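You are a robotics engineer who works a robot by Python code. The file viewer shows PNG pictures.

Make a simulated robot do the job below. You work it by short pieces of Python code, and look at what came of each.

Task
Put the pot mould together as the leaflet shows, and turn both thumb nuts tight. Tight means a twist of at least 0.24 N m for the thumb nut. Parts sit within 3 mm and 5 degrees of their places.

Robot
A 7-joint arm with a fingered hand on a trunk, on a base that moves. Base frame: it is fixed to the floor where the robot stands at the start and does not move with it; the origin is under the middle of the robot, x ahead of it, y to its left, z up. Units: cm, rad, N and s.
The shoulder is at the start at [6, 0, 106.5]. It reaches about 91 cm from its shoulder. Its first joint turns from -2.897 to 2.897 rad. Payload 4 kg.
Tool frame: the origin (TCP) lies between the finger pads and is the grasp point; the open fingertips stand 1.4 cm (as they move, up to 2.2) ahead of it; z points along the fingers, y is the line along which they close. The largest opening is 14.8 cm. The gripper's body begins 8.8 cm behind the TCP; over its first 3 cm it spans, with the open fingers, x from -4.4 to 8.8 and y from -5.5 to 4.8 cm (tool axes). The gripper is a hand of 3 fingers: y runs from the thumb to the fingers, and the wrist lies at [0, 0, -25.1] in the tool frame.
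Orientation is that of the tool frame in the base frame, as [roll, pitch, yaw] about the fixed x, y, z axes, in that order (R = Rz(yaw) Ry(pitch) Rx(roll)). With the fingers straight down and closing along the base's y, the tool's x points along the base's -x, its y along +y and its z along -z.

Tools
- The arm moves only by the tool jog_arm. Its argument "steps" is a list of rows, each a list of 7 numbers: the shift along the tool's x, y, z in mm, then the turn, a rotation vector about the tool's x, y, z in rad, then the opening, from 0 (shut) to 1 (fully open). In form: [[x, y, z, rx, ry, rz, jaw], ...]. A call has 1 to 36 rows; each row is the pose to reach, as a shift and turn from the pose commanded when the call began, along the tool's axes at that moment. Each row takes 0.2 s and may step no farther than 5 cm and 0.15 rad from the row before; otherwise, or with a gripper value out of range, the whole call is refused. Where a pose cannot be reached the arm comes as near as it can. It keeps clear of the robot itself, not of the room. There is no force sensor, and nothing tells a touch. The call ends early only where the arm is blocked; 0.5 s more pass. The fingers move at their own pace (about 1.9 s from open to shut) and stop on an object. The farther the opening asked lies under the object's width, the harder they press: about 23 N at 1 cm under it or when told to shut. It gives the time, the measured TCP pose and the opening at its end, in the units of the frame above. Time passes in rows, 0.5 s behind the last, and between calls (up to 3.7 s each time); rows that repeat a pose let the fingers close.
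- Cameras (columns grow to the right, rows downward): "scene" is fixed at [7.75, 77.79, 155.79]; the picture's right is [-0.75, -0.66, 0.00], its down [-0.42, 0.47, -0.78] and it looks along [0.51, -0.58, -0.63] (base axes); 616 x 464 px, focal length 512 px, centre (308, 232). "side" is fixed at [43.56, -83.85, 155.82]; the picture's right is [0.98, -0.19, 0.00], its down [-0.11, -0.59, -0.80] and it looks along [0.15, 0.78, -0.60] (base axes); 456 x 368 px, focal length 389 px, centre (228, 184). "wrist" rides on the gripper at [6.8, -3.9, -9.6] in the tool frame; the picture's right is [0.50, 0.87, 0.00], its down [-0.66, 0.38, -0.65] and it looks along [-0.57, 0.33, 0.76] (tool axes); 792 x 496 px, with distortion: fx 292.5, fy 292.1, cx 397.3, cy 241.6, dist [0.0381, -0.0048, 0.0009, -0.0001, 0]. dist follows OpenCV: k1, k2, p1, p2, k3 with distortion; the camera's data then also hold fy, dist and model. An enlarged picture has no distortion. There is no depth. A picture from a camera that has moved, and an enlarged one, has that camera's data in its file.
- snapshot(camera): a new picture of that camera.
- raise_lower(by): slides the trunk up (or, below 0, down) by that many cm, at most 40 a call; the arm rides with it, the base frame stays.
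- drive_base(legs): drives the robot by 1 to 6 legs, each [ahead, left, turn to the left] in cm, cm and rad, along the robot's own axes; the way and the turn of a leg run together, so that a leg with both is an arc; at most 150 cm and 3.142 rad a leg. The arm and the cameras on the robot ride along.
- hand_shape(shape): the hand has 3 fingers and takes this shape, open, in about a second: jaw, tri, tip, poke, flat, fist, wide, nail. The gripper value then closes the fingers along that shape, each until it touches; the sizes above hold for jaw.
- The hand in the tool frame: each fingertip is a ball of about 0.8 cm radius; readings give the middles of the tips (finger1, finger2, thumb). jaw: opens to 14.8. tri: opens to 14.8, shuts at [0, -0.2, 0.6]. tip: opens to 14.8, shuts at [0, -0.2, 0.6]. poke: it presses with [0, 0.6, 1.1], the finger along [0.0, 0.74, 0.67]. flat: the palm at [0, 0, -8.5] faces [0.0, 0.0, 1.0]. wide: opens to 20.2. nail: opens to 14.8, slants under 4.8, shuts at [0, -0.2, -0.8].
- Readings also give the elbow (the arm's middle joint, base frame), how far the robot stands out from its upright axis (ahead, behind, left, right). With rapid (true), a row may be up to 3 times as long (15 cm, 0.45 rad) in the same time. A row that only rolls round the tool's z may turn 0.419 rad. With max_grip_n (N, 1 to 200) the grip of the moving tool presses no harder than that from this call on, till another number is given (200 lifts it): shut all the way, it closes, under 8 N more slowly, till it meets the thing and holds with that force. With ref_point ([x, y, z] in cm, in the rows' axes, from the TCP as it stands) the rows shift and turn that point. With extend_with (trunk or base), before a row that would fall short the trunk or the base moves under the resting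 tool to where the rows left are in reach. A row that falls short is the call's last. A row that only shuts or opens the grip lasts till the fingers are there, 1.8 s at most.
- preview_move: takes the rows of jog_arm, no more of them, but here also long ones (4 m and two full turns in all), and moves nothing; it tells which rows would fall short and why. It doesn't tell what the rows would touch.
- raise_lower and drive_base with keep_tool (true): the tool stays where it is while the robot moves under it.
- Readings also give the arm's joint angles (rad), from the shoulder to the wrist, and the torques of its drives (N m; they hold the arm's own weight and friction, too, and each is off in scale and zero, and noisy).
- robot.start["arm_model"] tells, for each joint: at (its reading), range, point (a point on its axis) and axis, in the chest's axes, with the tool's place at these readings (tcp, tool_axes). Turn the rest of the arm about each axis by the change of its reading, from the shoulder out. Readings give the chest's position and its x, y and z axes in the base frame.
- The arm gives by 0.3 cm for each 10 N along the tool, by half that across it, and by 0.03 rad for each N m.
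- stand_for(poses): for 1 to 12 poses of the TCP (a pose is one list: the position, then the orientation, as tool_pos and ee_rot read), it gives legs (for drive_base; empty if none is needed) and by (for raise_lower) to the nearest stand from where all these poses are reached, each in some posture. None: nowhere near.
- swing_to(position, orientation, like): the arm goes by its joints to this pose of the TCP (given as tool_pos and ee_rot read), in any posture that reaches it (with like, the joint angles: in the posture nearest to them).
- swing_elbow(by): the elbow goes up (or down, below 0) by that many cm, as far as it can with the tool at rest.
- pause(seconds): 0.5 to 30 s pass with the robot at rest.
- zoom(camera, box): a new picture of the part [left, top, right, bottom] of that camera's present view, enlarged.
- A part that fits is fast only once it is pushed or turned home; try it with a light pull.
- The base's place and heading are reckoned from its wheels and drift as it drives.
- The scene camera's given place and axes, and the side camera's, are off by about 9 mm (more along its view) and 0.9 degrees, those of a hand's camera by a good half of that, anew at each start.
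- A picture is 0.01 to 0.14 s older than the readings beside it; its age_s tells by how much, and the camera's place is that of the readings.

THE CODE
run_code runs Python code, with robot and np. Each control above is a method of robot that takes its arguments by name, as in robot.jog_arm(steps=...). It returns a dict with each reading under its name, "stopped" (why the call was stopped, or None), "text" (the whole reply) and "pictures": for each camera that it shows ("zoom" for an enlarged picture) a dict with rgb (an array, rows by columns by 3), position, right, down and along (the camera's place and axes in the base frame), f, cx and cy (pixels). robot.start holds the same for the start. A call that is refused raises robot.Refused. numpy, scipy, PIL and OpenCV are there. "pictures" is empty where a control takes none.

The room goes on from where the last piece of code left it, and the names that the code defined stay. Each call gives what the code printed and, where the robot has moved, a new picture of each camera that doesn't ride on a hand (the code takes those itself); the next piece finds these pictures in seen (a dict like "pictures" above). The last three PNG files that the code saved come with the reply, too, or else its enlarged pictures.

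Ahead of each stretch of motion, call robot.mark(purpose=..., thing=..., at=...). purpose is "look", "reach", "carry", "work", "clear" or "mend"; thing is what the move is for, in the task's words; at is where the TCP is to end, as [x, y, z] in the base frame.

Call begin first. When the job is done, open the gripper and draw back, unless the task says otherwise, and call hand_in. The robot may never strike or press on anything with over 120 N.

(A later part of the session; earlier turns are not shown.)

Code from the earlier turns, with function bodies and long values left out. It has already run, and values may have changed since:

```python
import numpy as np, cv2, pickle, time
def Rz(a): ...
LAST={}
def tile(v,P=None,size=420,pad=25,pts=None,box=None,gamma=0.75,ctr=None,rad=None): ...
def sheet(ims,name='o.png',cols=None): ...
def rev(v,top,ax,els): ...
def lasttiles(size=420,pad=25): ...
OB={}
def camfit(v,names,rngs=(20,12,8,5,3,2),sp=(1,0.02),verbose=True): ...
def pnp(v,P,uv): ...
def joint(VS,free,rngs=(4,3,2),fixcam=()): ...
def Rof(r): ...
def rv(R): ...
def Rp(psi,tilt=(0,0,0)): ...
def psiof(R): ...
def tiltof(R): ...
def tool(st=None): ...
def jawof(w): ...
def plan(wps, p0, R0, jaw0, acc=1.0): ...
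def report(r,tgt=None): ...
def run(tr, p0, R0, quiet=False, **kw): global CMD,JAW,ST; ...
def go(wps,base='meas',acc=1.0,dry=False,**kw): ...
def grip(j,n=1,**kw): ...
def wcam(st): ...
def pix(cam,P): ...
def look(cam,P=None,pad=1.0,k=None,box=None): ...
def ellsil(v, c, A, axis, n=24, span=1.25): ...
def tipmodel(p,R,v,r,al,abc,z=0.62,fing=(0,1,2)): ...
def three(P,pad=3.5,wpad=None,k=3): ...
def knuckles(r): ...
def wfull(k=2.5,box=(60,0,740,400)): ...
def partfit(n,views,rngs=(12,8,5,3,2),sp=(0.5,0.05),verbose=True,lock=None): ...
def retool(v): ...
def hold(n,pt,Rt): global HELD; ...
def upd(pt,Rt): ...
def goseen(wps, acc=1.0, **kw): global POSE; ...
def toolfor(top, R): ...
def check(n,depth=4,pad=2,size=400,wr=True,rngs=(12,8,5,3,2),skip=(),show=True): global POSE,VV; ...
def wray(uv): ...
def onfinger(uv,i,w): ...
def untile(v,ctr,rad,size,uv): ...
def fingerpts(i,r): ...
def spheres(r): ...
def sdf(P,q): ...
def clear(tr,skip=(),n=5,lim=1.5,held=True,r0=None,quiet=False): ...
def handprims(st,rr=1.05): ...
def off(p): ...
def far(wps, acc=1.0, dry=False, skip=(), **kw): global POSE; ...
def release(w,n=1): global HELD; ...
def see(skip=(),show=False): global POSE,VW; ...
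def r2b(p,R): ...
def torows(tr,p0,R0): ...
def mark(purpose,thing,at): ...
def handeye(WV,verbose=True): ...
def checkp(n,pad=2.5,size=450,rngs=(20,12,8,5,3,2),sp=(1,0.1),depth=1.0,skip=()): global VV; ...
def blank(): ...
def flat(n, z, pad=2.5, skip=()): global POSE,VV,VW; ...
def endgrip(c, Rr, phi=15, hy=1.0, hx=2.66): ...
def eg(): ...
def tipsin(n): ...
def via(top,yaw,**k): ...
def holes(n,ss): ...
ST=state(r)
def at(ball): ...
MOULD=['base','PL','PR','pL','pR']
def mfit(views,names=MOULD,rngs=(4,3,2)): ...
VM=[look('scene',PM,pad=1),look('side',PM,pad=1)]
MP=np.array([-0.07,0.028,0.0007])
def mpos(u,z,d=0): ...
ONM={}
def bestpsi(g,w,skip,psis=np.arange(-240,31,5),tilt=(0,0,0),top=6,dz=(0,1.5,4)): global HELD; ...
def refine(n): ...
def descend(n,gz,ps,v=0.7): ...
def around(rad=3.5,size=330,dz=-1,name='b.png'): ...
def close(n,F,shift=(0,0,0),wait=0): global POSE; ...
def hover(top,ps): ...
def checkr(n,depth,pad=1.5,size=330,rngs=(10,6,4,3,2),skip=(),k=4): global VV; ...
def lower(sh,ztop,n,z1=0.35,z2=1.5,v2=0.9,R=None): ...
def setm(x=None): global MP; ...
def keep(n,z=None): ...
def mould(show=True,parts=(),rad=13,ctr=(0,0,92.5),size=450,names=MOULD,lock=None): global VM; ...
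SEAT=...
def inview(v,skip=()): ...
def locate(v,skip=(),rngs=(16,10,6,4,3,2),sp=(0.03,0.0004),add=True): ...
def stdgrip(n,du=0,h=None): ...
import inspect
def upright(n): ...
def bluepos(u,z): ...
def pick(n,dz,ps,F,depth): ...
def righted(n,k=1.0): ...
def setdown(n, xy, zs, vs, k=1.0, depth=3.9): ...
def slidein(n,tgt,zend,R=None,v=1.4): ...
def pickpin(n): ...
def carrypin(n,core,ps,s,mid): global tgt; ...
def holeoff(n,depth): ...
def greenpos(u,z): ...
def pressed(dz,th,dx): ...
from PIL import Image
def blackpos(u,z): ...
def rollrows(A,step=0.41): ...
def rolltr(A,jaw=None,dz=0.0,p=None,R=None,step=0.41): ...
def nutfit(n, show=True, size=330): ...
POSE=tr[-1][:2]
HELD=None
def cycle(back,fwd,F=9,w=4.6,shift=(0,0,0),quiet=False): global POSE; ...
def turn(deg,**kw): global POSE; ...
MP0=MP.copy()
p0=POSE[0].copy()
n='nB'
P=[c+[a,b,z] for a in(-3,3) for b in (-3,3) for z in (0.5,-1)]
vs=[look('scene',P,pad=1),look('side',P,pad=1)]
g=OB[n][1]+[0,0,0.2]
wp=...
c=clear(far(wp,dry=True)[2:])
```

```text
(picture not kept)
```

```python
pick(n,0.17,-30,8,1.6)
p0=POSE[0].copy(); tgt=OB['PR'][1].copy()
ph,Rh=hover(np.r_[tgt[:2],102.1],45)
wp=[dict(p=p0+[0,0,2],v=2.0,r=0.5),dict(p=p0+[1,-3,11],R=Rp(-15),r=4),dict(p=ph+[-6,7,3.0],R=Rp(35),r=4),dict(p=ph+[0,0,1.6],R=Rh,r=1.1),dict(p=ph,v=1.8)]
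c=clear(far(wp,dry=True)[2:]); assert c>0.4 and np.abs(HELD[1][:2]).max()<0.25 and abs(HELD[1][2]-0.15)<0.2
mark('carry','thumb nut',hover(np.r_[tgt[:2],100.45],45)[0])
far(wp)
print(ST['fingertips'],ST['joint angles'],ST['joint torques'],ST['stands out'])
b=checkr(n,1.6,pad=2.5)
o=OB['PR'][1].copy(); vs=[look('scene',[o,o-[0,0,2]],pad=1.5),look('side',[o,o-[0,0,2]],pad=1.5)]
partfit('PR',vs,rngs=(4,3,2),lock=[2,3,4]); print(OB['PR'][1]-o); tgt=OB['PR'][1].copy()
print(tgt-b, tgt-OB[n][1])
```

```text
t=432.8 tcp [-15.379  26.797  87.662] psi -30.04 tilt [-0.003  0.003] w=4.40 q7=-0.86 | off cmd [ 0.04  -0.014  0.022] [-0.006  0.004  0.   ]
  seen tcp [-15.32   26.878  87.668] psi -30.03 tilt [-0.003  0.003] | minus reading [0.059 0.081 0.006] [-0. -0.  0.] minus cmd [0.099 0.068 0.028] inl 92/143 0.72 sd 0.012
  miss [ 0.113  0.028 -0.037]
t=434.2 tcp [-15.613  26.747  87.662] psi -30.04 tilt [-0.003  0.003] w=2.77 q7=-0.86 | off cmd [-0.081 -0.036  0.023] [-0.006  0.004  0.   ]
   tips [[1.91, 1.02, 0.67], [-2.01, 1.19, 0.62], [-0.01, -2.09, 0.64]]
  seen tcp [-15.527  26.773  87.743] psi -30.02 tilt [-0.003  0.003] | minus reading [0.086 0.026 0.081] [-0. -0.  0.] minus cmd [ 0.005 -0.011  0.104] inl 23/29 0.52 sd 0.023
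  nB at [-15.448  26.787  87.52 ] tilt [-0.002 -0.022]  sd [0.005 0.003 0.007 0.005 0.005] ['41/52 0.30', '46/54 0.15', '58/91 0.78']
  in hand [-0.062  0.053  0.223] tilt [ 0.021 -0.014]
  bottom [-15.412  26.784  85.921]
  in hand [-0.062  0.053  0.223] tilt [ 0.001 -0.004]
  clear (18 rows): ['board 0.79 held@0', 'PR 0.86 held@17', 'rail2 1.13 f0.0@0', 'rail1 1.16 f2.0@0']
  clear (16 rows): ['PR 0.86 held@15']
  clear (18 rows): ['board 0.79 held@0', 'PR 0.86 held@17', 'rail2 1.13 f0.0@0', 'rail1 1.16 f2.0@0']
t=438.0 tcp [ -0.183  -8.647 101.989] psi 45.03 tilt [0.002 0.001] w=2.78 q7=-2.66 | off cmd [ 0.016  0.032 -0.122] [0.002 0.002 0.002]
[[1.91, 1.02, 0.67], [-2.01, 1.19, 0.62], [-0.01, -2.09, 0.64]] [0.009, 0.792, -0.323, 1.155, 0.243, 1.23, -2.656] [-0.76, -14.25, -2.96, -5.51, 0.04, -0.06, -0.02] [67.9, 30.7, 33.2, 30.0]
  seen tcp [ -0.163  -8.637 102.087] psi 45.20 tilt [ 0.003 -0.   ] | minus reading [0.019 0.01  0.098] [ 0.001 -0.002  0.003] minus cmd [ 0.035  0.043 -0.024] inl 351/511 0.61 sd 0.007
  nB at [ -0.14   -8.542 101.919] tilt [-0.01   0.002]  sd [0.003 0.003 0.003 0.003 0.003] ['93/96 0.31', '86/86 0.17', '55/90 0.75']
  in hand [-0.084  0.05   0.169] tilt [-0.011  0.007]
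  bottom [ -0.143  -8.558 100.319]
  PR at [ -0.054  -8.518 100.   ] tilt [ 0. -0.]  sd [0.007 0.01  0.    0.    0.   ] ['20/21 0.52', '24/25 0.30']
[-0.004 -0.003 -0.   ]
[ 0.09   0.04  -0.319] [ 0.086  0.024 -1.919]
at 438 s; pictures: scene, side, b.png
```

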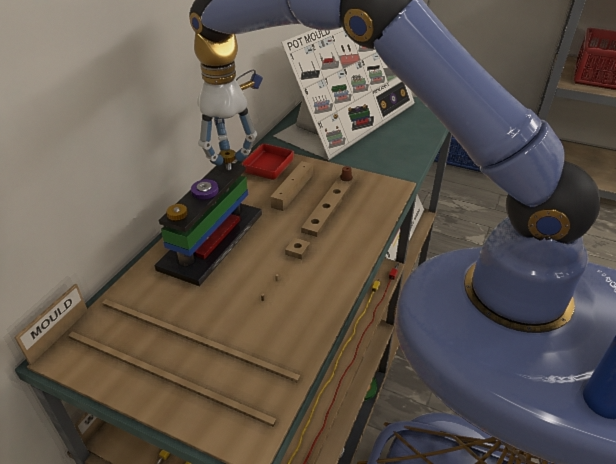

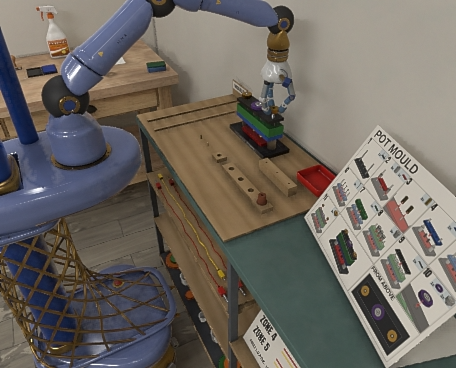

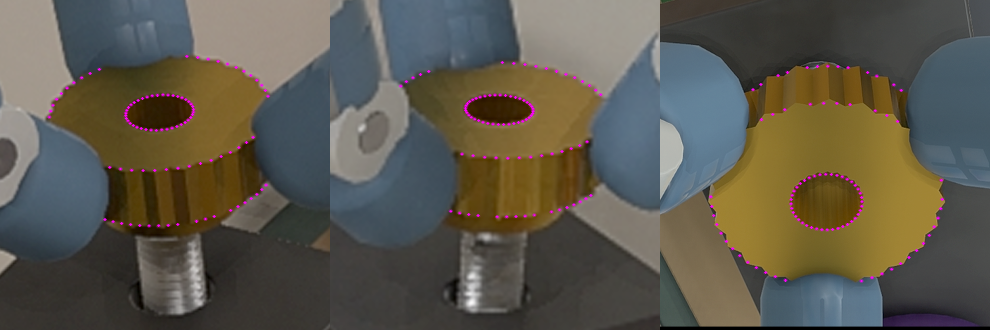

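```python
upright(n); p=POSE[0]+[0.08,0.035,0]; dz=100.12-OB[n][1][2]
goseen([dict(p=p+[0,0,-0.2],v=0.25,r=0.05),dict(p=p+[0,0,-0.9],v=0.35,r=0.1),dict(p=p+[0.0,0.04,dz],v=0.35)]); PC=POSE
print(ST['fingertips'],ST['joint torques'])
b=checkr(n,1.6,pad=2.5); print(tgt-b, POSE[0]-PC[0], POSE[0]-tgt)
```

```text
in hand [-0.084  0.05   0.169] tilt [-0.002  0.002]
t=439.5 tcp [ -0.005  -8.498 100.696] psi 45.03 tilt [0.001 0.   ] w=2.78 q7=-2.66 | off cmd [0.113 0.111 0.384] [0.    0.    0.002]
[[1.91, 1.02, 0.67], [-2.01, 1.19, 0.62], [-0.01, -2.09, 0.64]] [0.33, -12.73, -3.12, -4.81, -0.22, 0.1, -0.04]
  seen tcp [ -0.07   -8.615 100.608] psi 45.22 tilt [ 0.001 -0.002] | minus reading [-0.065 -0.117 -0.088] [-0.    -0.002  0.003] minus cmd [ 0.048 -0.007  0.295] inl 361/488 0.56 sd 0.007
  nB at [ -0.058  -8.535 100.434] tilt [ 0.003 -0.001]  sd [0.003 0.003 0.003 0.003 0.004] ['90/94 0.29', '88/89 0.28', '45/91 1.00']
  in hand [-0.065  0.048  0.174] tilt [ 0.    -0.002]
  bottom [-0.057 -8.531 98.834]
[0.003 0.014 1.166] [ 0.013 -0.054  0.32 ] [-0.017 -0.098  0.608]
at 440 s; pictures: scene, side, b.png
```

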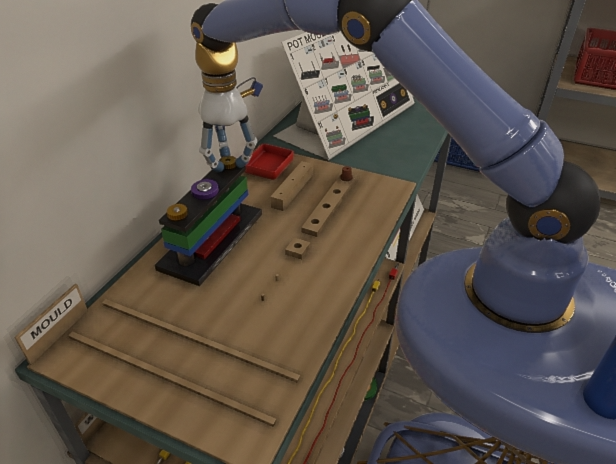

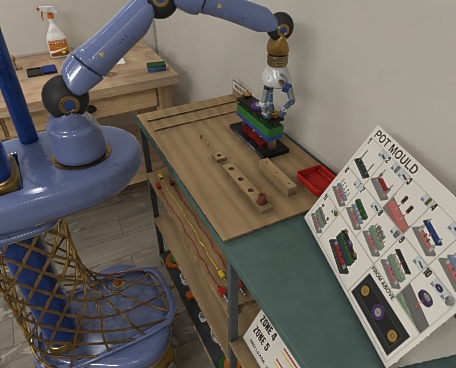

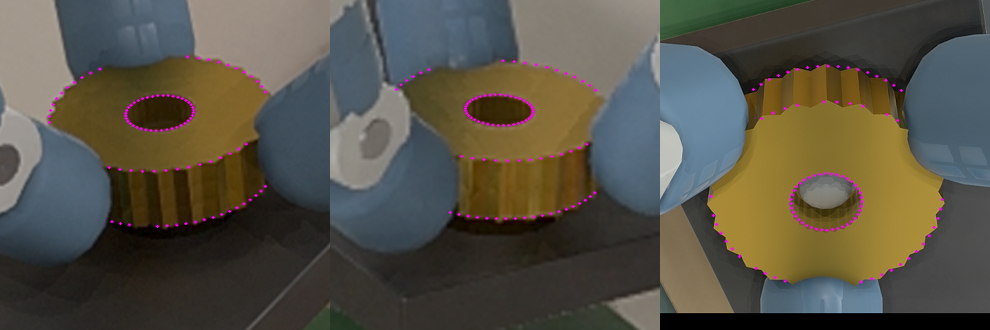

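```python
HELD=None; POSE=(np.r_[POSE[0][:2],100.29],POSE[1])
mark('work','thumb nut',POSE[0])
tr=rolltr(np.radians(223)); run(tr,POSE[0],POSE[1]); POSE=tr[-1][:2]
print(ST['fingertips'],ST['joint angles'],ST['joint torques'],ST['stands out'])
OB[n][1][2]-=0.09; nutfit(n)
assert 100.3<OB[n][1][2]<100.38
for i in range(4):
    z0=OB[n][1][2]
    cycle(223,223,shift=(0,0.06,-0.22) if i==1 else (0,0,0)); OB[n][1][2]-=0.09; nutfit(n)
    if not (0.06<z0-OB[n][1][2]<0.13) or abs(ST['joint torques'][6])>0.15 or np.hypot(*(OB[n][1]-tgt)[:2])>0.15: print('stop'); break
```

```text
t=442.1 tcp [ -0.206  -8.579 100.454] psi -178.04 tilt [ 0.004 -0.001] w=2.90 q7=0.92 | off cmd [-0.088  0.03   0.142] [ 0.004 -0.001  0.   ]
[[1.87, 1.03, 0.55], [-1.92, 1.05, 0.65], [0.0, -2.17, 0.57]] [-0.323, 1.028, -1.061, 1.18, 0.871, 1.381, 0.918] [2.77, -12.1, -8.82, -1.64, -1.5, 0.08, 0.0] [72.1, 30.7, 33.2, 30.0]
  nB at [ -0.072  -8.551 100.339] tilt [0.    0.002]  sd [0.006 0.006 0.004 0.004 0.004] ['87/88 0.20', '81/82 0.16']
t=449.4 tcp [ -0.018  -8.694 100.373] psi -178.09 tilt [-0.003 -0.001] w=3.11 q7=0.92 | off cmd [ 0.1   -0.085  0.061] [-0.003 -0.    -0.001]
    [[1.88, 1.04, 0.51], [-2.01, 1.08, 0.49], [0.0, -2.17, 0.57]] [2.17, -13.67, -9.95, -3.41, -0.97, -0.21, -0.03] q3 -1.068
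  nB at [ -0.088  -8.589 100.239] tilt [-0.002 -0.001]  sd [0.006 0.006 0.004 0.004 0.004] ['85/87 0.27', '82/83 0.16']
t=457.9 tcp [  0.051  -8.671 100.191] psi -178.32 tilt [0.003 0.002] w=2.80 q7=0.92 | off cmd [ 0.169 -0.122  0.099] [ 0.003  0.003 -0.005]
    [[1.89, 1.07, 0.64], [-1.99, 1.11, 0.64], [0.0, -2.17, 0.57]] [1.16, -14.3, -9.31, -4.71, 0.05, -0.7, -0.01] q3 -1.066
  nB at [ -0.078  -8.652 100.146] tilt [ 0.001 -0.001]  sd [0.006 0.005 0.004 0.004 0.004] ['89/90 0.29', '86/87 0.11']
t=466.0 tcp [  0.051  -8.483 100.292] psi -178.27 tilt [0.001 0.004] w=2.94 q7=0.92 | off cmd [0.169 0.066 0.2  ] [ 0.001  0.005 -0.004]
    [[1.89, 1.07, 0.64], [-1.87, 1.24, 0.65], [0.0, -2.17, 0.57]] [-2.28, -14.04, -6.99, -4.26, 0.5, 0.42, -0.05] q3 -1.072
  nB at [ -0.098  -8.671 100.055] tilt [-0.002 -0.   ]  sd [0.006 0.006 0.004 0.004 0.005] ['84/87 0.28', '67/82 0.27']
stop
at 466 s; pictures: scene, side, b.png
```

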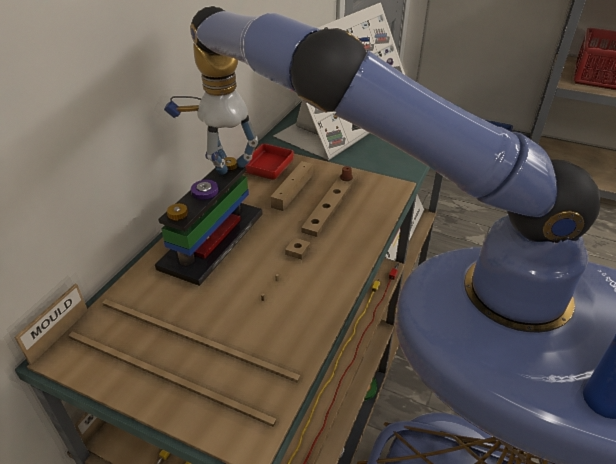

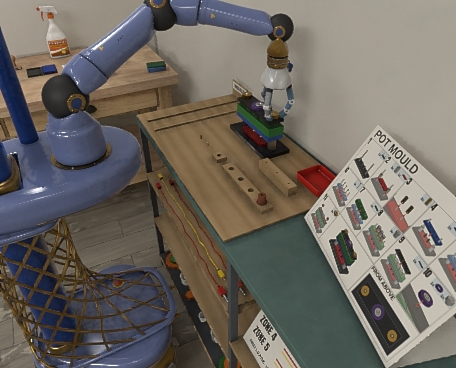

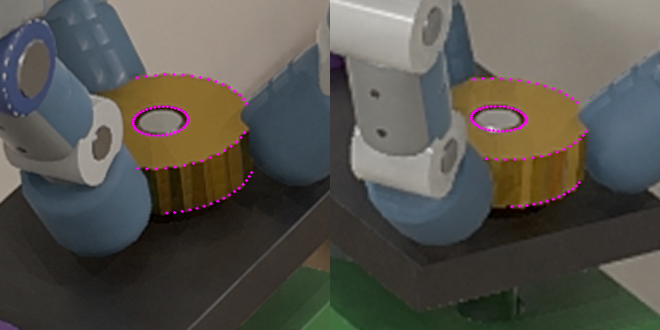

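```python
MP0=MP.copy(); keep('nB',OB['nB'][1][2]); nb=OB['nB'][1].copy()
mould(parts=['black','green','blue','ring','nA'],rad=13,ctr=(0,0,93.5),size=600)
print(MP,MP-MP0); del ONM['nB']; OB['nB'][1]=nb
```

```text
fit [-0.057 -0.016 -0.008] sd [0.004 0.009 0.001]  inl ['74/427 0.39', '82/427 0.35']
  black at [-0.062  0.025 98.289] tilt [-0.016  0.002] yaw 1.5612 sd [0.006 0.009 0.006 0.001 0.002] ['80/98 0.58', '86/100 0.21']
    off its seat [-0.005  0.041  0.079]
  green at [-0.069 -0.04  96.021] tilt [0.003 0.009] yaw 1.5714 sd [0.006 0.01  0.006 0.001 0.002] ['92/94 0.23', '106/113 0.10']
    off its seat [-0.012 -0.024  0.051]
  blue at [-0.135  0.031 92.965] tilt [0.001 0.001] yaw 1.5637 sd [0.006 0.012 0.006 0.001 0.003] ['92/93 0.36', '91/93 0.16']
    off its seat [-0.078  0.048 -0.005]
  ring at [-0.038  0.092 99.266] tilt [-0.019 -0.003]  sd [0.006 0.006 0.005 0.002 0.002] ['104/111 0.15', '74/79 0.20']
    off its seat [0.019 0.108 0.056]
  nA at [ 0.008  8.575 99.802] tilt [-0.005 -0.001]  sd [0.005 0.005 0.004 0.003 0.003] ['100/117 0.46', '102/113 0.17']
    off its seat [-0.006 -0.009  0.002]
[-0.057 -0.016 -0.008] [-0.015 -0.099 -0.007]
at 472 s; pictures: b.png
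```

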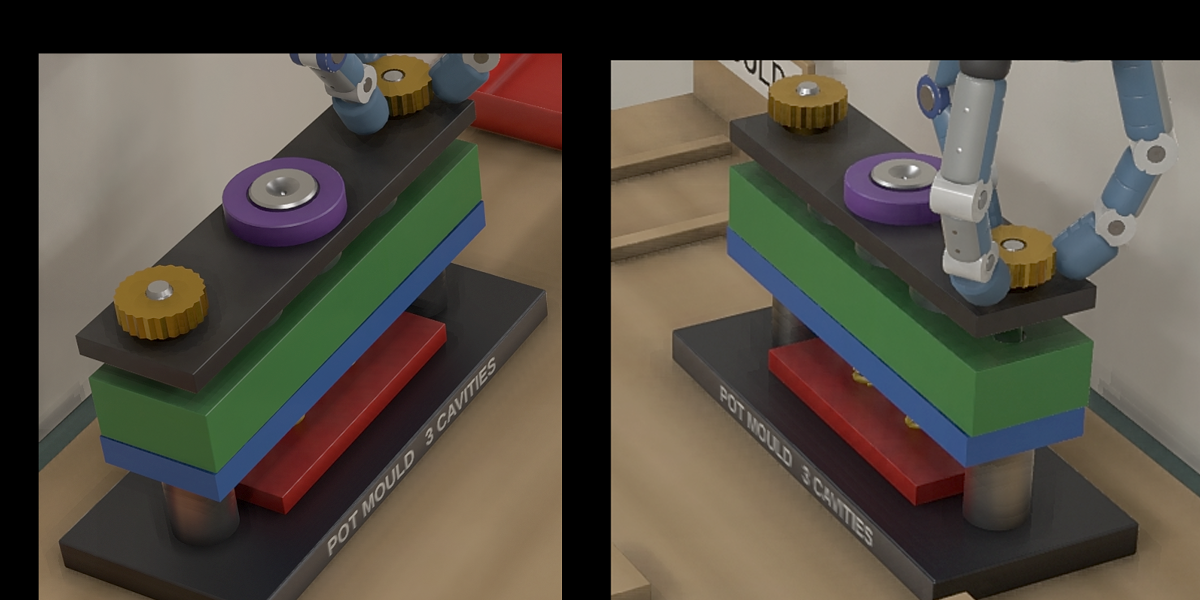

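```python
tgt=OB['PR'][1].copy(); print(tgt,POSE[0])
for i in range(2):
    z0=OB[n][1][2]
    cycle(223,223,F=10,shift=(-0.04,-0.08,-0.14) if i==0 else (0,0,0)); OB[n][1][2]-=0.09; nutfit(n)
    if not (0.06<z0-OB[n][1][2]<0.13) or abs(ST['joint torques'][6])>0.12 or np.hypot(*(OB[n][1]-tgt)[:2])>0.2: print('stop'); break
nb=OB['nB'][1].copy()
mould(parts=['black','green','blue','nA'],rad=13,ctr=(0,0,93.5),size=600); OB['nB'][1]=nb
```

```text
[ -0.129  -8.614 100.   ] [ -0.07   -8.555 100.07 ]
t=483.2 tcp [ 0.001 -8.437 99.969] psi -178.27 tilt [ 0.006 -0.002] w=2.78 q7=0.92 | off cmd [0.16  0.191 0.017] [ 0.006 -0.002 -0.004]
    [[2.01, 1.05, 0.57], [-2.12, 1.26, 0.57], [-0.04, -1.95, 0.61]] [0.55, -14.32, -9.39, -3.38, -0.62, 0.16, 0.01] q3 -1.045
  nB at [-0.105 -8.739 99.946] tilt [-0.001  0.007]  sd [0.007 0.007 0.005 0.004 0.005] ['72/81 0.40', '70/75 0.30']
t=491.5 tcp [-0.313 -8.623 99.949] psi -178.15 tilt [-0.004  0.001] w=2.77 q7=0.91 | off cmd [-0.154  0.006 -0.003] [-0.004  0.002 -0.002]
    [[1.87, 1.28, 0.55], [-1.85, 1.19, 0.59], [-0.02, -2.16, 0.6]] [0.47, -14.5, -9.06, -4.43, 0.16, -0.63, -0.04] q3 -1.079
  nB at [-0.139 -8.694 99.872] tilt [0.001 0.002]  sd [0.007 0.006 0.005 0.004 0.005] ['69/77 0.38', '69/72 0.13']
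  fit [ 0.034 -0.082 -0.019] sd [0.004 0.007 0.001]  inl ['63/427 0.36', '62/427 0.40']
  black at [ 0.059 -0.038 98.215] tilt [-0.004 -0.002] yaw 1.5520 sd [0.006 0.01  0.006 0.001 0.002] ['77/100 0.45', '93/103 0.25']
    off its seat [0.025 0.044 0.005]
  green at [ 0.05  -0.123 96.016] tilt [0.003 0.009] yaw 1.5568 sd [0.006 0.01  0.006 0.001 0.002] ['93/94 0.24', '102/110 0.14']
    off its seat [ 0.016 -0.041  0.046]
  blue at [-0.014 -0.053 92.961] tilt [0.001 0.001] yaw 1.5490 sd [0.006 0.012 0.006 0.001 0.003] ['91/93 0.37', '92/93 0.18']
    off its seat [-0.048  0.029 -0.009]
  nA at [ 0.188  8.512 99.803] tilt [-0.003 -0.001]  sd [0.006 0.005 0.004 0.003 0.003] ['98/117 0.45', '99/112 0.16']
    off its seat [-0.007 -0.004  0.003]
at 492 s; pictures: scene, side, b.png
```

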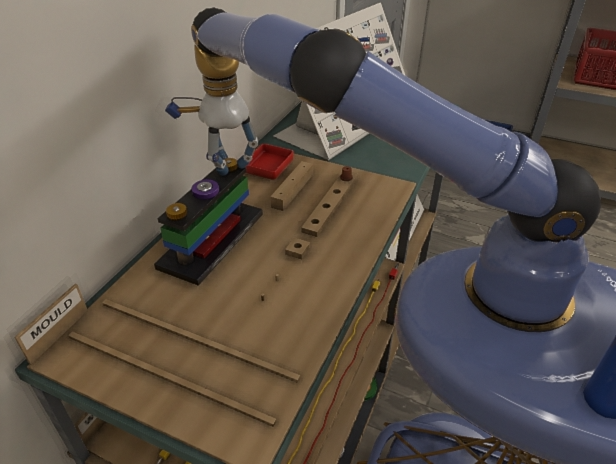

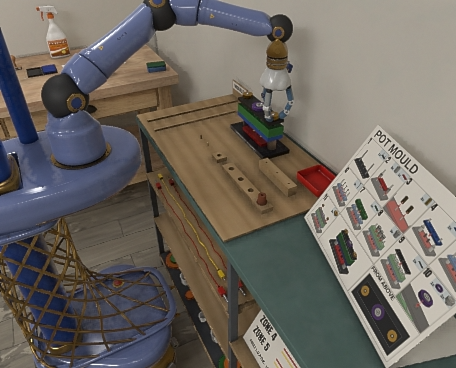

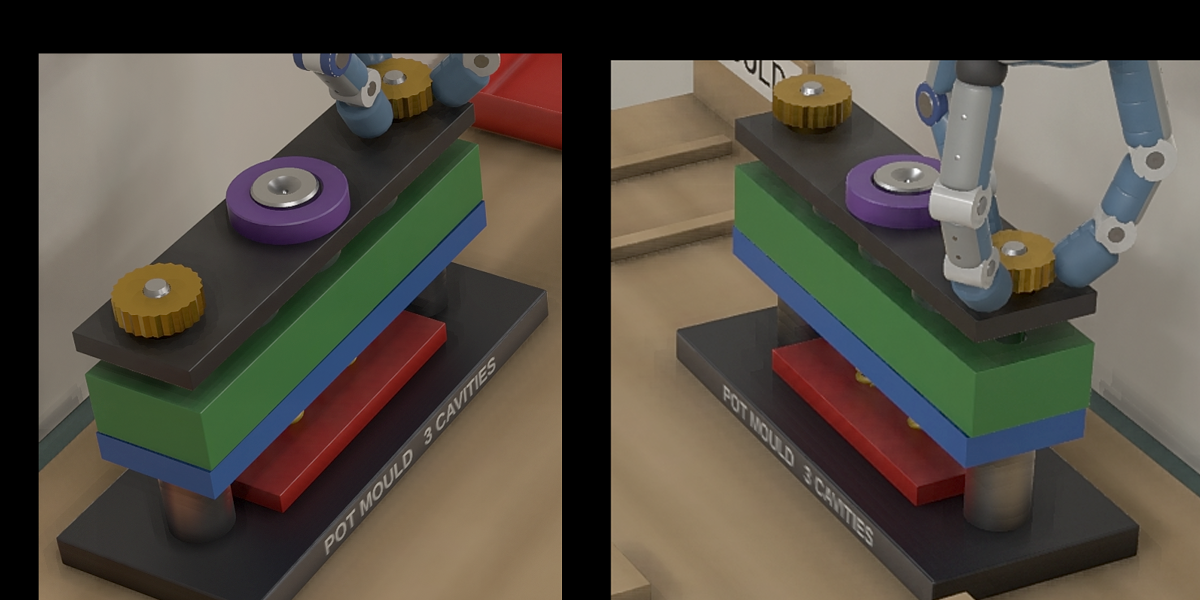

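```python
def turn(deg,step=0.2,**kw):
    global POSE
    tr=rolltr(np.radians(deg),step=step); run(tr,POSE[0],POSE[1],quiet=True,**kw); POSE=tr[-1][:2]
    print('  t %.1f psi %.1f'%(ST['time_s'],psiof(POSE[1])),'T7',ST['joint torques'][6],ST['joint torques'],ST['fingertips'],'q7',ST['joint angles'][6]); return ST['joint torques'][6]
cycle(200,0,F=18,shift=(0,-0.03,0))
T=turn(110)
for i in range(3):
    if abs(T)>0.13: break
    T=turn(30)
OB[n][1][2]-=0.07; nutfit(n)
```

```text
t=496.3 tcp [-0.125 -8.738 99.939] psi 21.88 tilt [-0.001  0.   ] w=2.92 q7=-2.31 | off cmd [ 0.035 -0.079 -0.013] [-0.001  0.    -0.001]
    [[1.97, 1.13, 0.49], [-1.97, 1.21, 0.62], [-0.02, -2.16, 0.6]] [-0.25, -13.96, -3.66, -5.54, 0.07, 0.05, -0.03] q3 -0.424
  t 498.9 psi -87.8 T7 0.0 [0.3, -14.89, -7.66, -6.06, 0.14, -0.72, 0.0] [[1.88, 0.94, 0.53], [-2.03, 1.1, 0.59], [0.01, -2.02, 0.46]] q7 -0.548
  t 500.2 psi -117.8 T7 0.04 [2.13, -14.38, -9.24, -4.49, -0.7, -0.36, 0.04] [[1.94, 1.12, 0.45], [-2.11, 1.16, 0.68], [0.01, -2.02, 0.46]] q7 -0.07
  t 501.4 psi -147.8 T7 0.07 [1.78, -13.92, -9.95, -4.21, -0.4, -0.35, 0.07] [[1.81, 1.25, 0.6], [-1.8, 1.31, 0.49], [0.01, -2.02, 0.46]] q7 0.407
  t 502.5 psi -177.8 T7 0.16 [1.67, -14.76, -9.77, -3.77, -0.54, 0.08, 0.16] [[2.1, 0.96, 0.44], [-1.71, 1.31, 0.5], [0.01, -2.02, 0.46]] q7 0.906
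  nB at [-0.128 -8.686 99.786] tilt [-0.001  0.002]  sd [0.007 0.007 0.005 0.004 0.005] ['65/70 0.33', '57/69 0.28']
at 503 s; pictures: scene, side, b.png
```

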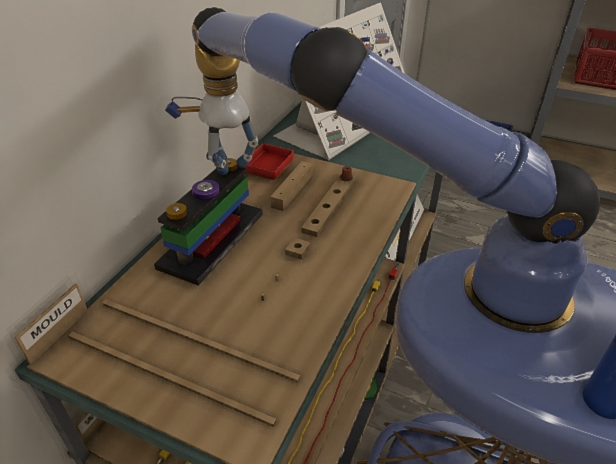

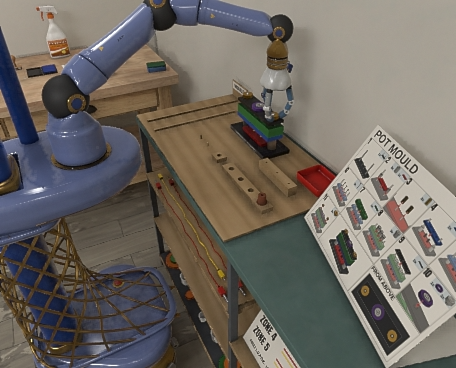

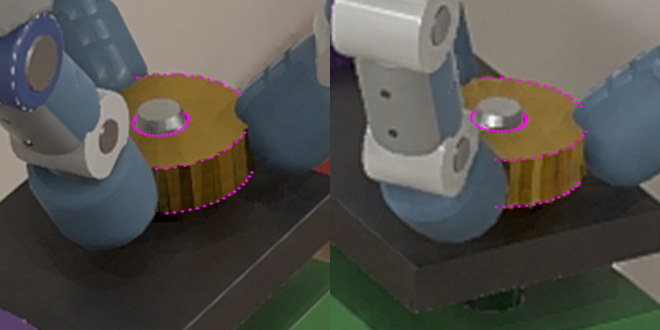

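```python
cycle(130,0,F=22,shift=(0,0,-0.1))
T=turn(25)
for i in range(6):
    if T>0.34: break
    T=turn(15)
nutfit(n)
```

```text
t=507.1 tcp [-0.208 -8.662 99.848] psi -48.26 tilt [-0.002 -0.001] w=2.92 q7=-1.19 | off cmd [-0.049 -0.003 -0.004] [-0.002 -0.001 -0.003]
    [[1.91, 1.12, 0.43], [-1.95, 1.07, 0.51], [0.02, -1.97, 0.47]] [-1.16, -14.59, -5.12, -5.57, 0.47, -0.23, -0.08] q3 -0.675
  t 508.4 psi -72.8 T7 0.17 [-1.74, -14.12, -4.71, -5.62, 1.01, 0.16, 0.17] [[2.03, 0.71, 0.57], [-1.52, 1.51, 0.45], [0.02, -1.97, 0.47]] q7 -0.796
  t 509.4 psi -87.8 T7 0.3 [-0.9, -14.39, -5.88, -5.89, 1.2, -0.17, 0.3] [[2.0, 0.85, 0.48], [-1.76, 1.21, 0.45], [-0.01, -2.1, 0.46]] q7 -0.559
  t 510.8 psi -102.8 T7 0.4 [0.51, -15.29, -7.7, -5.43, 0.47, -0.19, 0.4] [[1.9, 0.96, 0.49], [-1.76, 1.21, 0.45], [-0.01, -2.1, 0.46]] q7 -0.318
  nB at [-0.127 -8.659 99.777] tilt [ 0.003 -0.001]  sd [0.008 0.008 0.005 0.004 0.004] ['69/70 0.24', '65/77 0.32']
at 511 s; pictures: scene, side, b.png
```

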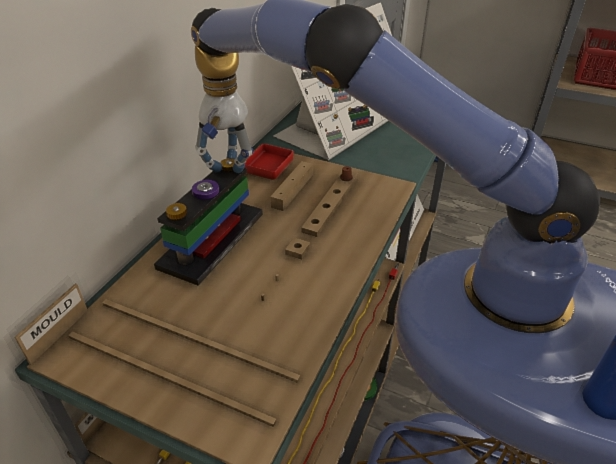

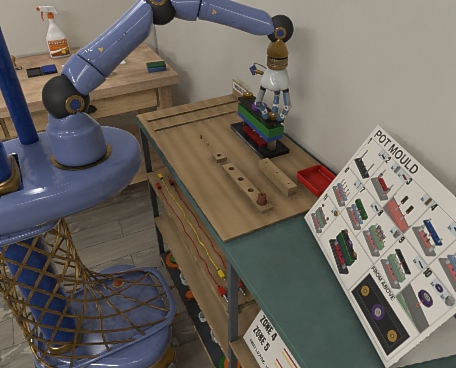

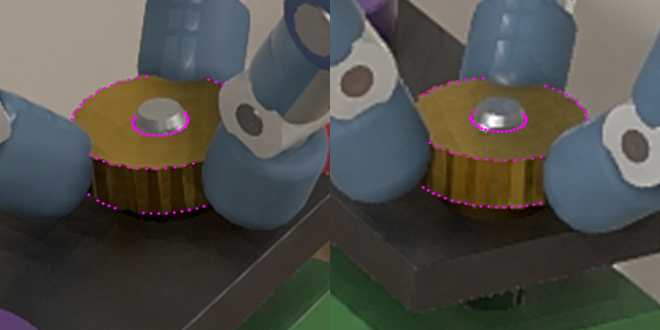

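```python
p0=POSE[0].copy()
mark('clear','thumb nut',p0+[0,0,2.4])
release(4.6); print(ST['joint torques'])
SEAT['nB']=(-8.6,99.78); keep('nB',99.78)
mould(parts=['black','nA'],show=False)
n='nA'; g=np.r_[OB[n][1][:2],99.85]; print(g,MP)
wp=[dict(p=p0+[0,0,2.9],v=3,r=0.9),dict(p=g+[0,0,3.1],R=Rp(-45),r=0.9),dict(p=g+[0,0,2.0],v=2)]
c=clear(far(wp,dry=True)[1:]); assert c>0.4
mark('reach','thumb nut',g)
far(wp)
see(); print(POSE[0]-g); blank()
```

```text
t=512.6 tcp [-0.175 -8.692 99.949] psi -103.21 tilt [0.001 0.006] w=4.64 q7=-0.30 | off cmd [-0.016 -0.034  0.097] [ 0.     0.006 -0.003]
   tips [[2.59, 1.52, 0.6], [-2.55, 1.52, 0.67], [0.03, -3.11, 0.58]]
[-0.08, -13.24, -6.28, -4.32, 0.11, -0.02, -0.06]
  fit [ 0.04  -0.069 -0.019] sd [0.004 0.006 0.001]  inl ['90/427 0.30', '80/427 0.34']
  black at [ 0.022 -0.032 98.192] tilt [-0.001 -0.002] yaw 1.5437 sd [0.007 0.012 0.006 0.001 0.002] ['81/95 0.42', '82/90 0.29']
    off its seat [-0.017  0.036 -0.018]
  nA at [ 0.212  8.517 99.807] tilt [-0.004 -0.001]  sd [0.005 0.005 0.004 0.003 0.003] ['101/117 0.49', '100/113 0.15']
    off its seat [ 0.009 -0.012  0.007]
[ 0.212  8.517 99.85 ] [ 0.04  -0.069 -0.019]
  clear (13 rows): ['nB 0.54 f2.0@0', 'black 0.93 f0.0@0', 'nA 1.24 f2.0@12', 'PL 1.47 f0.0@8']
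  clear (12 rows): ['nA 1.24 f2.0@11', 'nB 1.38 f1.0@1', 'PL 1.47 f0.0@7']
  clear (13 rows): ['nB 0.54 f2.0@0', 'black 0.93 f0.0@0', 'nA 1.24 f2.0@12', 'PL 1.47 f0.0@8']
t=515.7 tcp [  0.287   8.521 101.729] psi -45.23 tilt [-0.003  0.   ] w=4.64 q7=-0.93 | off cmd [ 0.018  0.009 -0.015] [-0.003  0.    -0.003]
  seen tcp [  0.416   8.472 101.707] psi -45.21 tilt [-0.003 -0.   ] | minus reading [ 0.129 -0.049 -0.022] [-0. -0.  0.] minus cmd [ 0.147 -0.04  -0.037] inl 410/565 0.52 sd 0.006
[ 0.204 -0.045  1.857]
at 516 s; pictures: scene, side, b.png
```

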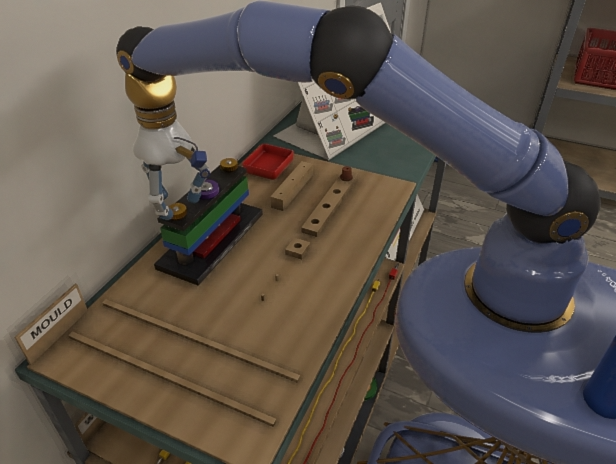

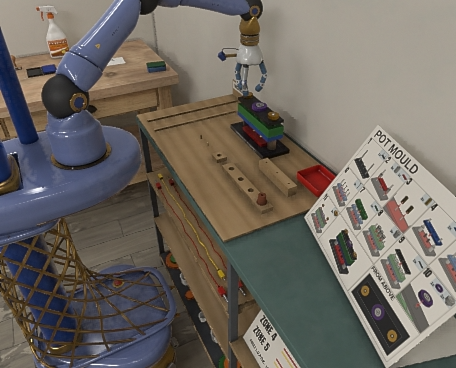

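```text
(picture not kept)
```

```python
goseen([dict(p=g+[0,0,1.4],R=Rp(-45),v=0.5,r=0.2),dict(p=g,v=0.7)])
see(); miss=g-POSE[0]; print('miss',miss)
mark('work','thumb nut',g)
close(n,22,shift=miss if np.abs(miss).max()>0.1 else (0,0,0)); print(ST['joint torques'])
T=turn(30)
for i in range(6):
    if T>0.35: break
    T=turn(15)
nutfit(n)
```

```text
t=517.0 tcp [ 0.178  8.697 99.82 ] psi -44.71 tilt [0.006 0.003] w=4.64 q7=-0.95 | off cmd [ 0.113  0.133 -0.067] [0.003 0.004 0.003]
  seen tcp [ 0.176  8.624 99.874] psi -44.71 tilt [0.006 0.004] | minus reading [-0.001 -0.073  0.053] [-0.  0. -0.] minus cmd [ 0.111  0.06  -0.013] inl 380/540 0.48 sd 0.005
miss [ 0.035 -0.107 -0.024]
t=518.9 tcp [ 0.135  8.657 99.891] psi -44.71 tilt [0.006 0.003] w=3.14 q7=-0.95 | off cmd [0.035 0.2   0.027] [0.003 0.004 0.003]
   tips [[1.79, 0.98, 0.47], [-1.87, 1.11, 0.41], [-0.02, -2.21, 0.48]]
[0.15, -14.32, -5.98, -4.91, -0.2, 0.05, -0.04]
  t 520.1 psi -74.7 T7 0.26 [4.45, -14.8, -9.73, -4.66, -1.21, -0.08, 0.26] [[1.99, 0.27, 0.46], [-1.37, 1.8, 0.46], [0.01, -2.11, 0.44]] q7 -0.487
  t 521.2 psi -89.7 T7 0.26 [5.02, -12.73, -9.43, -2.29, -2.06, 1.13, 0.26] [[1.48, 1.19, 0.53], [-1.7, 1.63, 0.52], [0.03, -2.14, 0.49]] q7 -0.241
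  t 522.4 psi -104.7 T7 0.07 [-2.52, -12.4, -4.11, -8.12, 3.34, -2.9, 0.07] [[-0.74, 0.14, -0.31], [-0.51, -1.15, -0.21], [0.07, -1.39, 0.67]] q7 0.014
  t 523.5 psi -119.7 T7 0.04 [-0.37, -12.78, -5.82, -6.93, 2.19, -2.41, 0.04] [[-0.84, 0.23, -0.13], [-0.62, -1.13, 0.02], [0.1, -1.17, 0.59]] q7 0.243
  t 524.5 psi -134.7 T7 0.05 [-0.32, -12.56, -6.54, -6.49, 1.97, -2.4, 0.05] [[-0.77, 0.24, -0.22], [-0.59, -0.96, -0.08], [0.07, -1.01, 0.6]] q7 0.494
  t 525.5 psi -149.7 T7 0.03 [1.78, -13.84, -8.62, -6.56, 1.24, -2.33, 0.03] [[-0.72, 0.35, -0.03], [-0.59, -0.96, -0.08], [0.09, -1.02, 0.54]] q7 0.742
  t 526.6 psi -164.7 T7 -0.04 [2.57, -12.33, -8.62, -5.08, 0.77, -2.2, -0.04] [[-0.66, 0.37, 0.1], [-0.76, -0.94, 0.36], [-0.05, -1.12, 0.7]] q7 0.988
  nA at [ 0.294  8.668 99.691] tilt [-0.085 -0.019]  sd [0.027 0.017 0.019 0.016 0.032] ['7/14 0.92', '9/19 1.05']
at 527 s; pictures: scene, side, b.png
```

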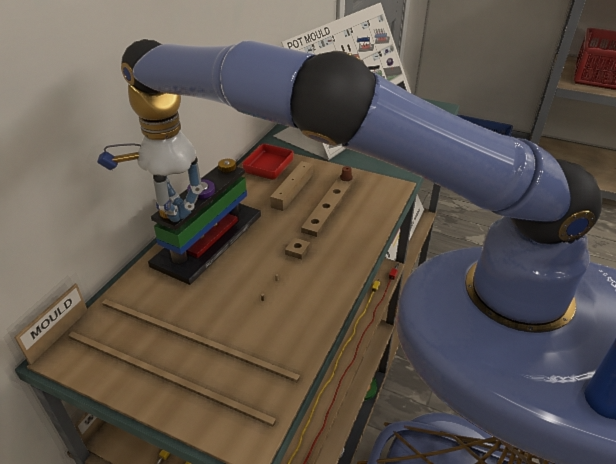

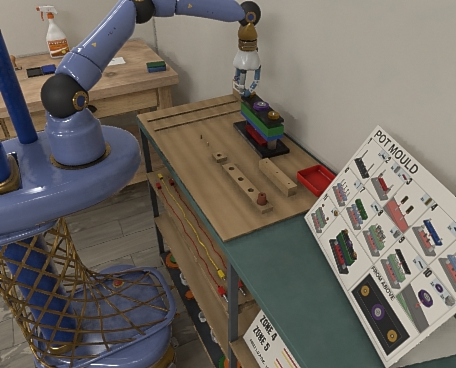

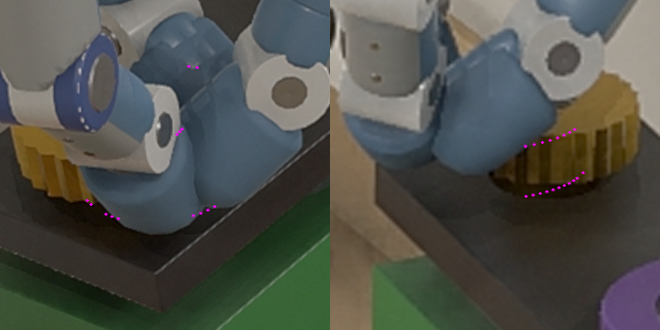

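```python
P=[np.array([d,u,z]) for d in (-7,9) for u in (-13,13) for z in (86,101)]
vs=[look('scene',P,pad=1),look('side',P,pad=1)]
sheet([tile(v,ctr=np.array([1,0,93.5]),rad=14,size=700) for v in vs],'b.png')
w=wfull(); Image.fromarray(robot.snapshot(camera='wrist')['pictures']['wrist']['rgb']).save('w.png')
print(ST['fingertips'],ST['joint torques'],ST['time_s'])
```

```text
[[-0.66, 0.37, 0.1], [-0.76, -0.94, 0.36], [-0.05, -1.12, 0.7]] [2.57, -12.33, -8.62, -5.08, 0.77, -2.2, -0.04] 526.6
at 527 s; pictures: b.png, w.png
```

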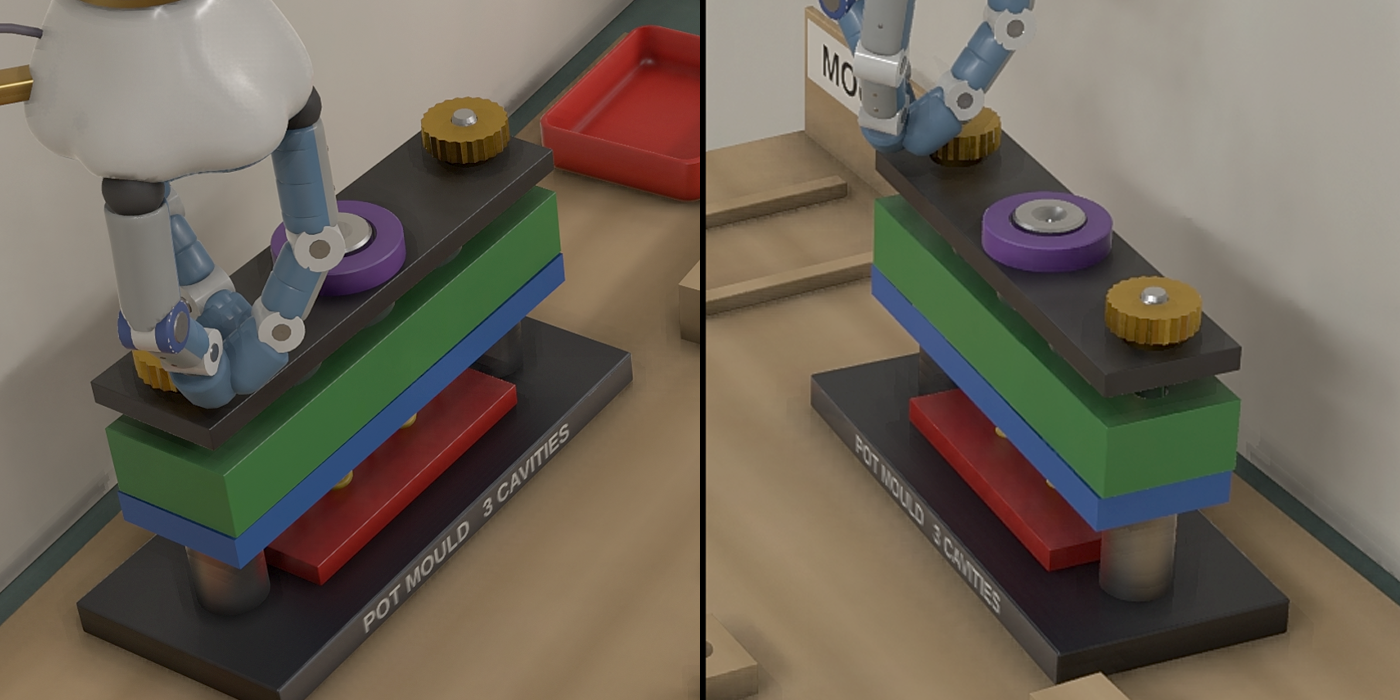

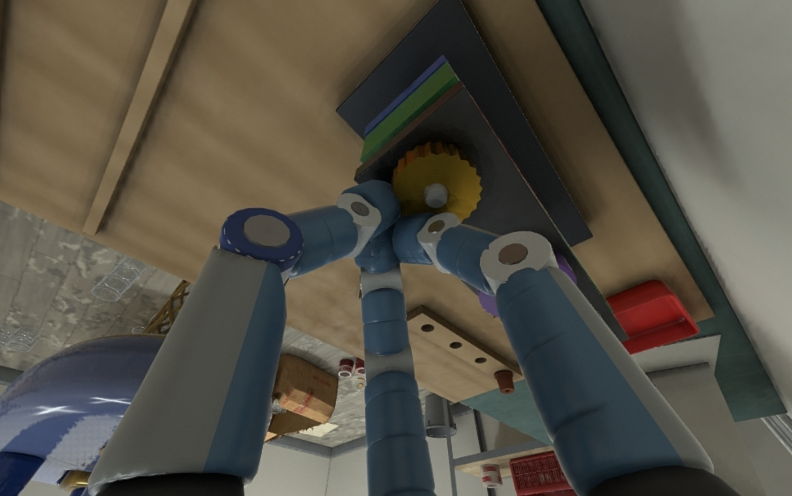

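```python
ONM['nA']=(8.6,99.8,0,0.0)
# first guess from the right nut and the left end
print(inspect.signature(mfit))
best=None
for x in ([0.9,0.1,-0.12],[1.0,0.3,-0.13],[0.8,0.0,-0.11],[1.0,0.0,-0.14]):
    setm(x); VM=[look('scene',P,pad=1),look('side',P,pad=1)] if best is None else VM
    partfit('green',VM,rngs=(25,16,10,6,4,3,2),sp=(1,0.1)); k=sum(len(r) for r in LAST['rr'])
    if best is None or k>best[0]: best=(k,OB['green'][1].copy(),np.arctan2(OB['green'][2][1,0],OB['green'][2][0,0]))
print(best)
setm([best[1][0],best[1][1]+0.04,best[2]-np.pi/2-0.004]); x=mfit(VM,MOULD); setm(x)
pts=np.array([mpos(u,z,d) for u,z,d in [(8.6,100,0),(-8.6,100,0),(12.03,87.51,-4.95),(-12.03,87.51,-4.95),(12.03,87.51,4.95),(0,99.53,0)]])
sheet([tile(v,pts,ctr=np.array([1,0,93.5]),rad=14,size=600) for v in VM],'b.png'); print(MP,pts)
```

```text
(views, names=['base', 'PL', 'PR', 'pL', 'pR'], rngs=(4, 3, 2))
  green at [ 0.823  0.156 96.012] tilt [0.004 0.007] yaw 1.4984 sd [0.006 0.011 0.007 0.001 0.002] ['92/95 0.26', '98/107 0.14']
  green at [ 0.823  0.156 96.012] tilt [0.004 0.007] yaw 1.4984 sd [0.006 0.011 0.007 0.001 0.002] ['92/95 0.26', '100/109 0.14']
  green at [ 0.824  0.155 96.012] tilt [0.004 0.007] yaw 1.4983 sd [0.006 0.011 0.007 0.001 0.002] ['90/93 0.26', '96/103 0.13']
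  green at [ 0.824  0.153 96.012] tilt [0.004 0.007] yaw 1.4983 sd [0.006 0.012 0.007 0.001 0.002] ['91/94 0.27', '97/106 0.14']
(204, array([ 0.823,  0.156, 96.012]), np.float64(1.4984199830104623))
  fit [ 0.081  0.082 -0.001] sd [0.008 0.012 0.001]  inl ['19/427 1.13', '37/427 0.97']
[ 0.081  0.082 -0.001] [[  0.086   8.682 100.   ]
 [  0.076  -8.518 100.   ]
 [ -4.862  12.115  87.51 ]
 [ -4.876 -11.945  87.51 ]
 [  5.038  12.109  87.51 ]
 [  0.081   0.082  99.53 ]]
at 527 s; pictures: b.png
```

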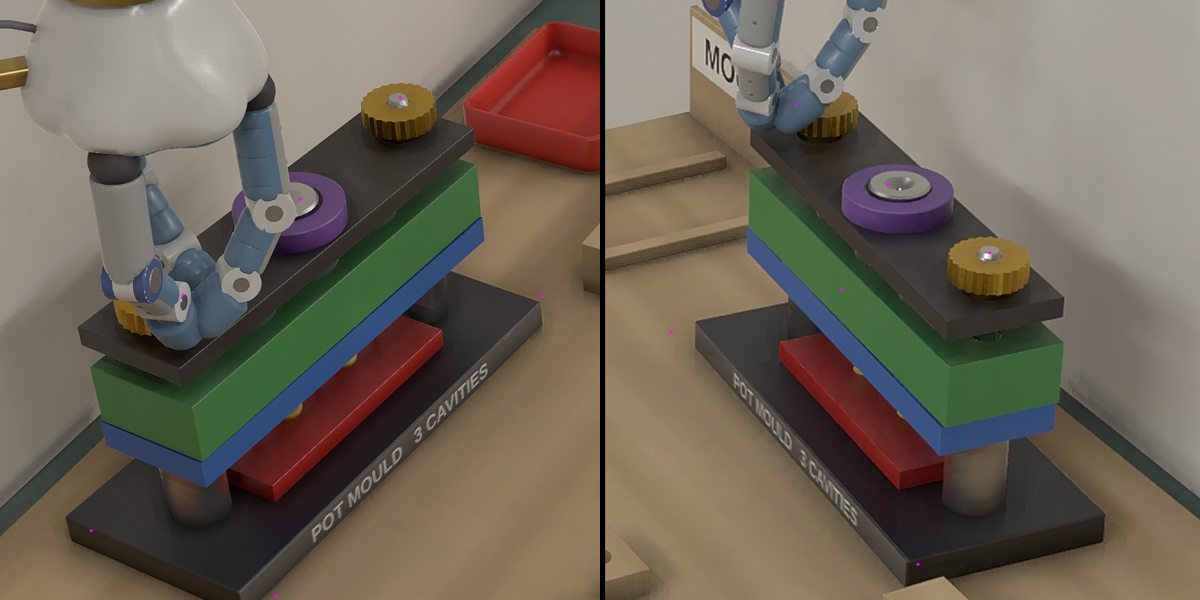

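```python
def refit(parts=('green','blue','black','nA','nB','ring'),show=True,rngs=(10,6,4,3,2)):
    global VM
    P=[mpos(u,z,d) for d in (-6,6) for u in (-13,13) for z in (86,101)]
    VM=[look('scene',P,pad=1),look('side',P,pad=1)]
    partfit('base',VM,rngs=rngs,lock=[2,3,4]); c,R=OB['base'][1:]
    setm([c[0],c[1],np.arctan2(R[1,0],R[0,0])-np.pi/2]); print('  mould',MP)
    for k in parts:
        nom=mpos(*SEAT[k]); partfit(k,VM,rngs=(8,5,3,2)); print('     off its seat',Rz(-MP[2])@(OB[k][1]-nom))
        if np.linalg.norm(OB[k][1]-nom)<0.25: keep(k,SEAT[k][1])
        setm()
    pts=np.array([mpos(u,z,d) for u,z,d in [(8.6,100,0),(-8.6,100,0),(12.03,87.51,-4.95),(-12.03,87.51,-4.95),(12.03,87.51,4.95),(0,99.53,0)]])
    if show: sheet([tile(v,pts,ctr=mpos(0,93.5),rad=14,size=600) for v in VM],'b.png')
setm([0.82,0.19,-0.076]); refit(parts=('green','blue','black','nB','ring'))
print(mpos(8.6,99.8), tool())
```

```text
base at [ 0.808  0.178 87.509] tilt [0. 0.] yaw 1.4944 sd [0.004 0.006 0.    0.    0.   ] ['89/95 0.21', '76/104 0.35']
  mould [ 0.808  0.178 -0.076]
  green at [ 0.824  0.153 96.012] tilt [0.004 0.008] yaw 1.4982 sd [0.006 0.011 0.007 0.001 0.002] ['92/94 0.24', '102/108 0.14']
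     off its seat [ 0.018 -0.024  0.042]
  blue at [ 0.768  0.233 92.957] tilt [0.002 0.001] yaw 1.4905 sd [0.007 0.012 0.007 0.001 0.003] ['93/93 0.34', '88/93 0.20']
     off its seat [-0.044  0.052 -0.013]
  black at [ 0.798  0.24  98.187] tilt [ 0.001 -0.001] yaw 1.4859 sd [0.007 0.01  0.007 0.001 0.002] ['89/105 0.45', '100/102 0.28']
     off its seat [-0.015  0.061 -0.023]
  nB at [ 0.145 -8.384 99.787] tilt [0.003 0.   ]  sd [0.005 0.005 0.004 0.003 0.003] ['103/112 0.34', '105/117 0.23']
     off its seat [-0.007  0.012  0.007]
  ring at [ 0.66   0.149 99.185] tilt [ 0.002 -0.002]  sd [0.005 0.006 0.005 0.002 0.003] ['57/66 0.22', '111/115 0.19']
     off its seat [-0.145 -0.04  -0.025]
[ 1.465  8.753 99.8  ] (array([ -0.292,   8.628, 100.063]), array([[ 0.966,  0.26 , -0.005],
       [ 0.26 , -0.966,  0.001],
       [-0.004, -0.002, -1.   ]]))
at 527 s; pictures: b.png
```

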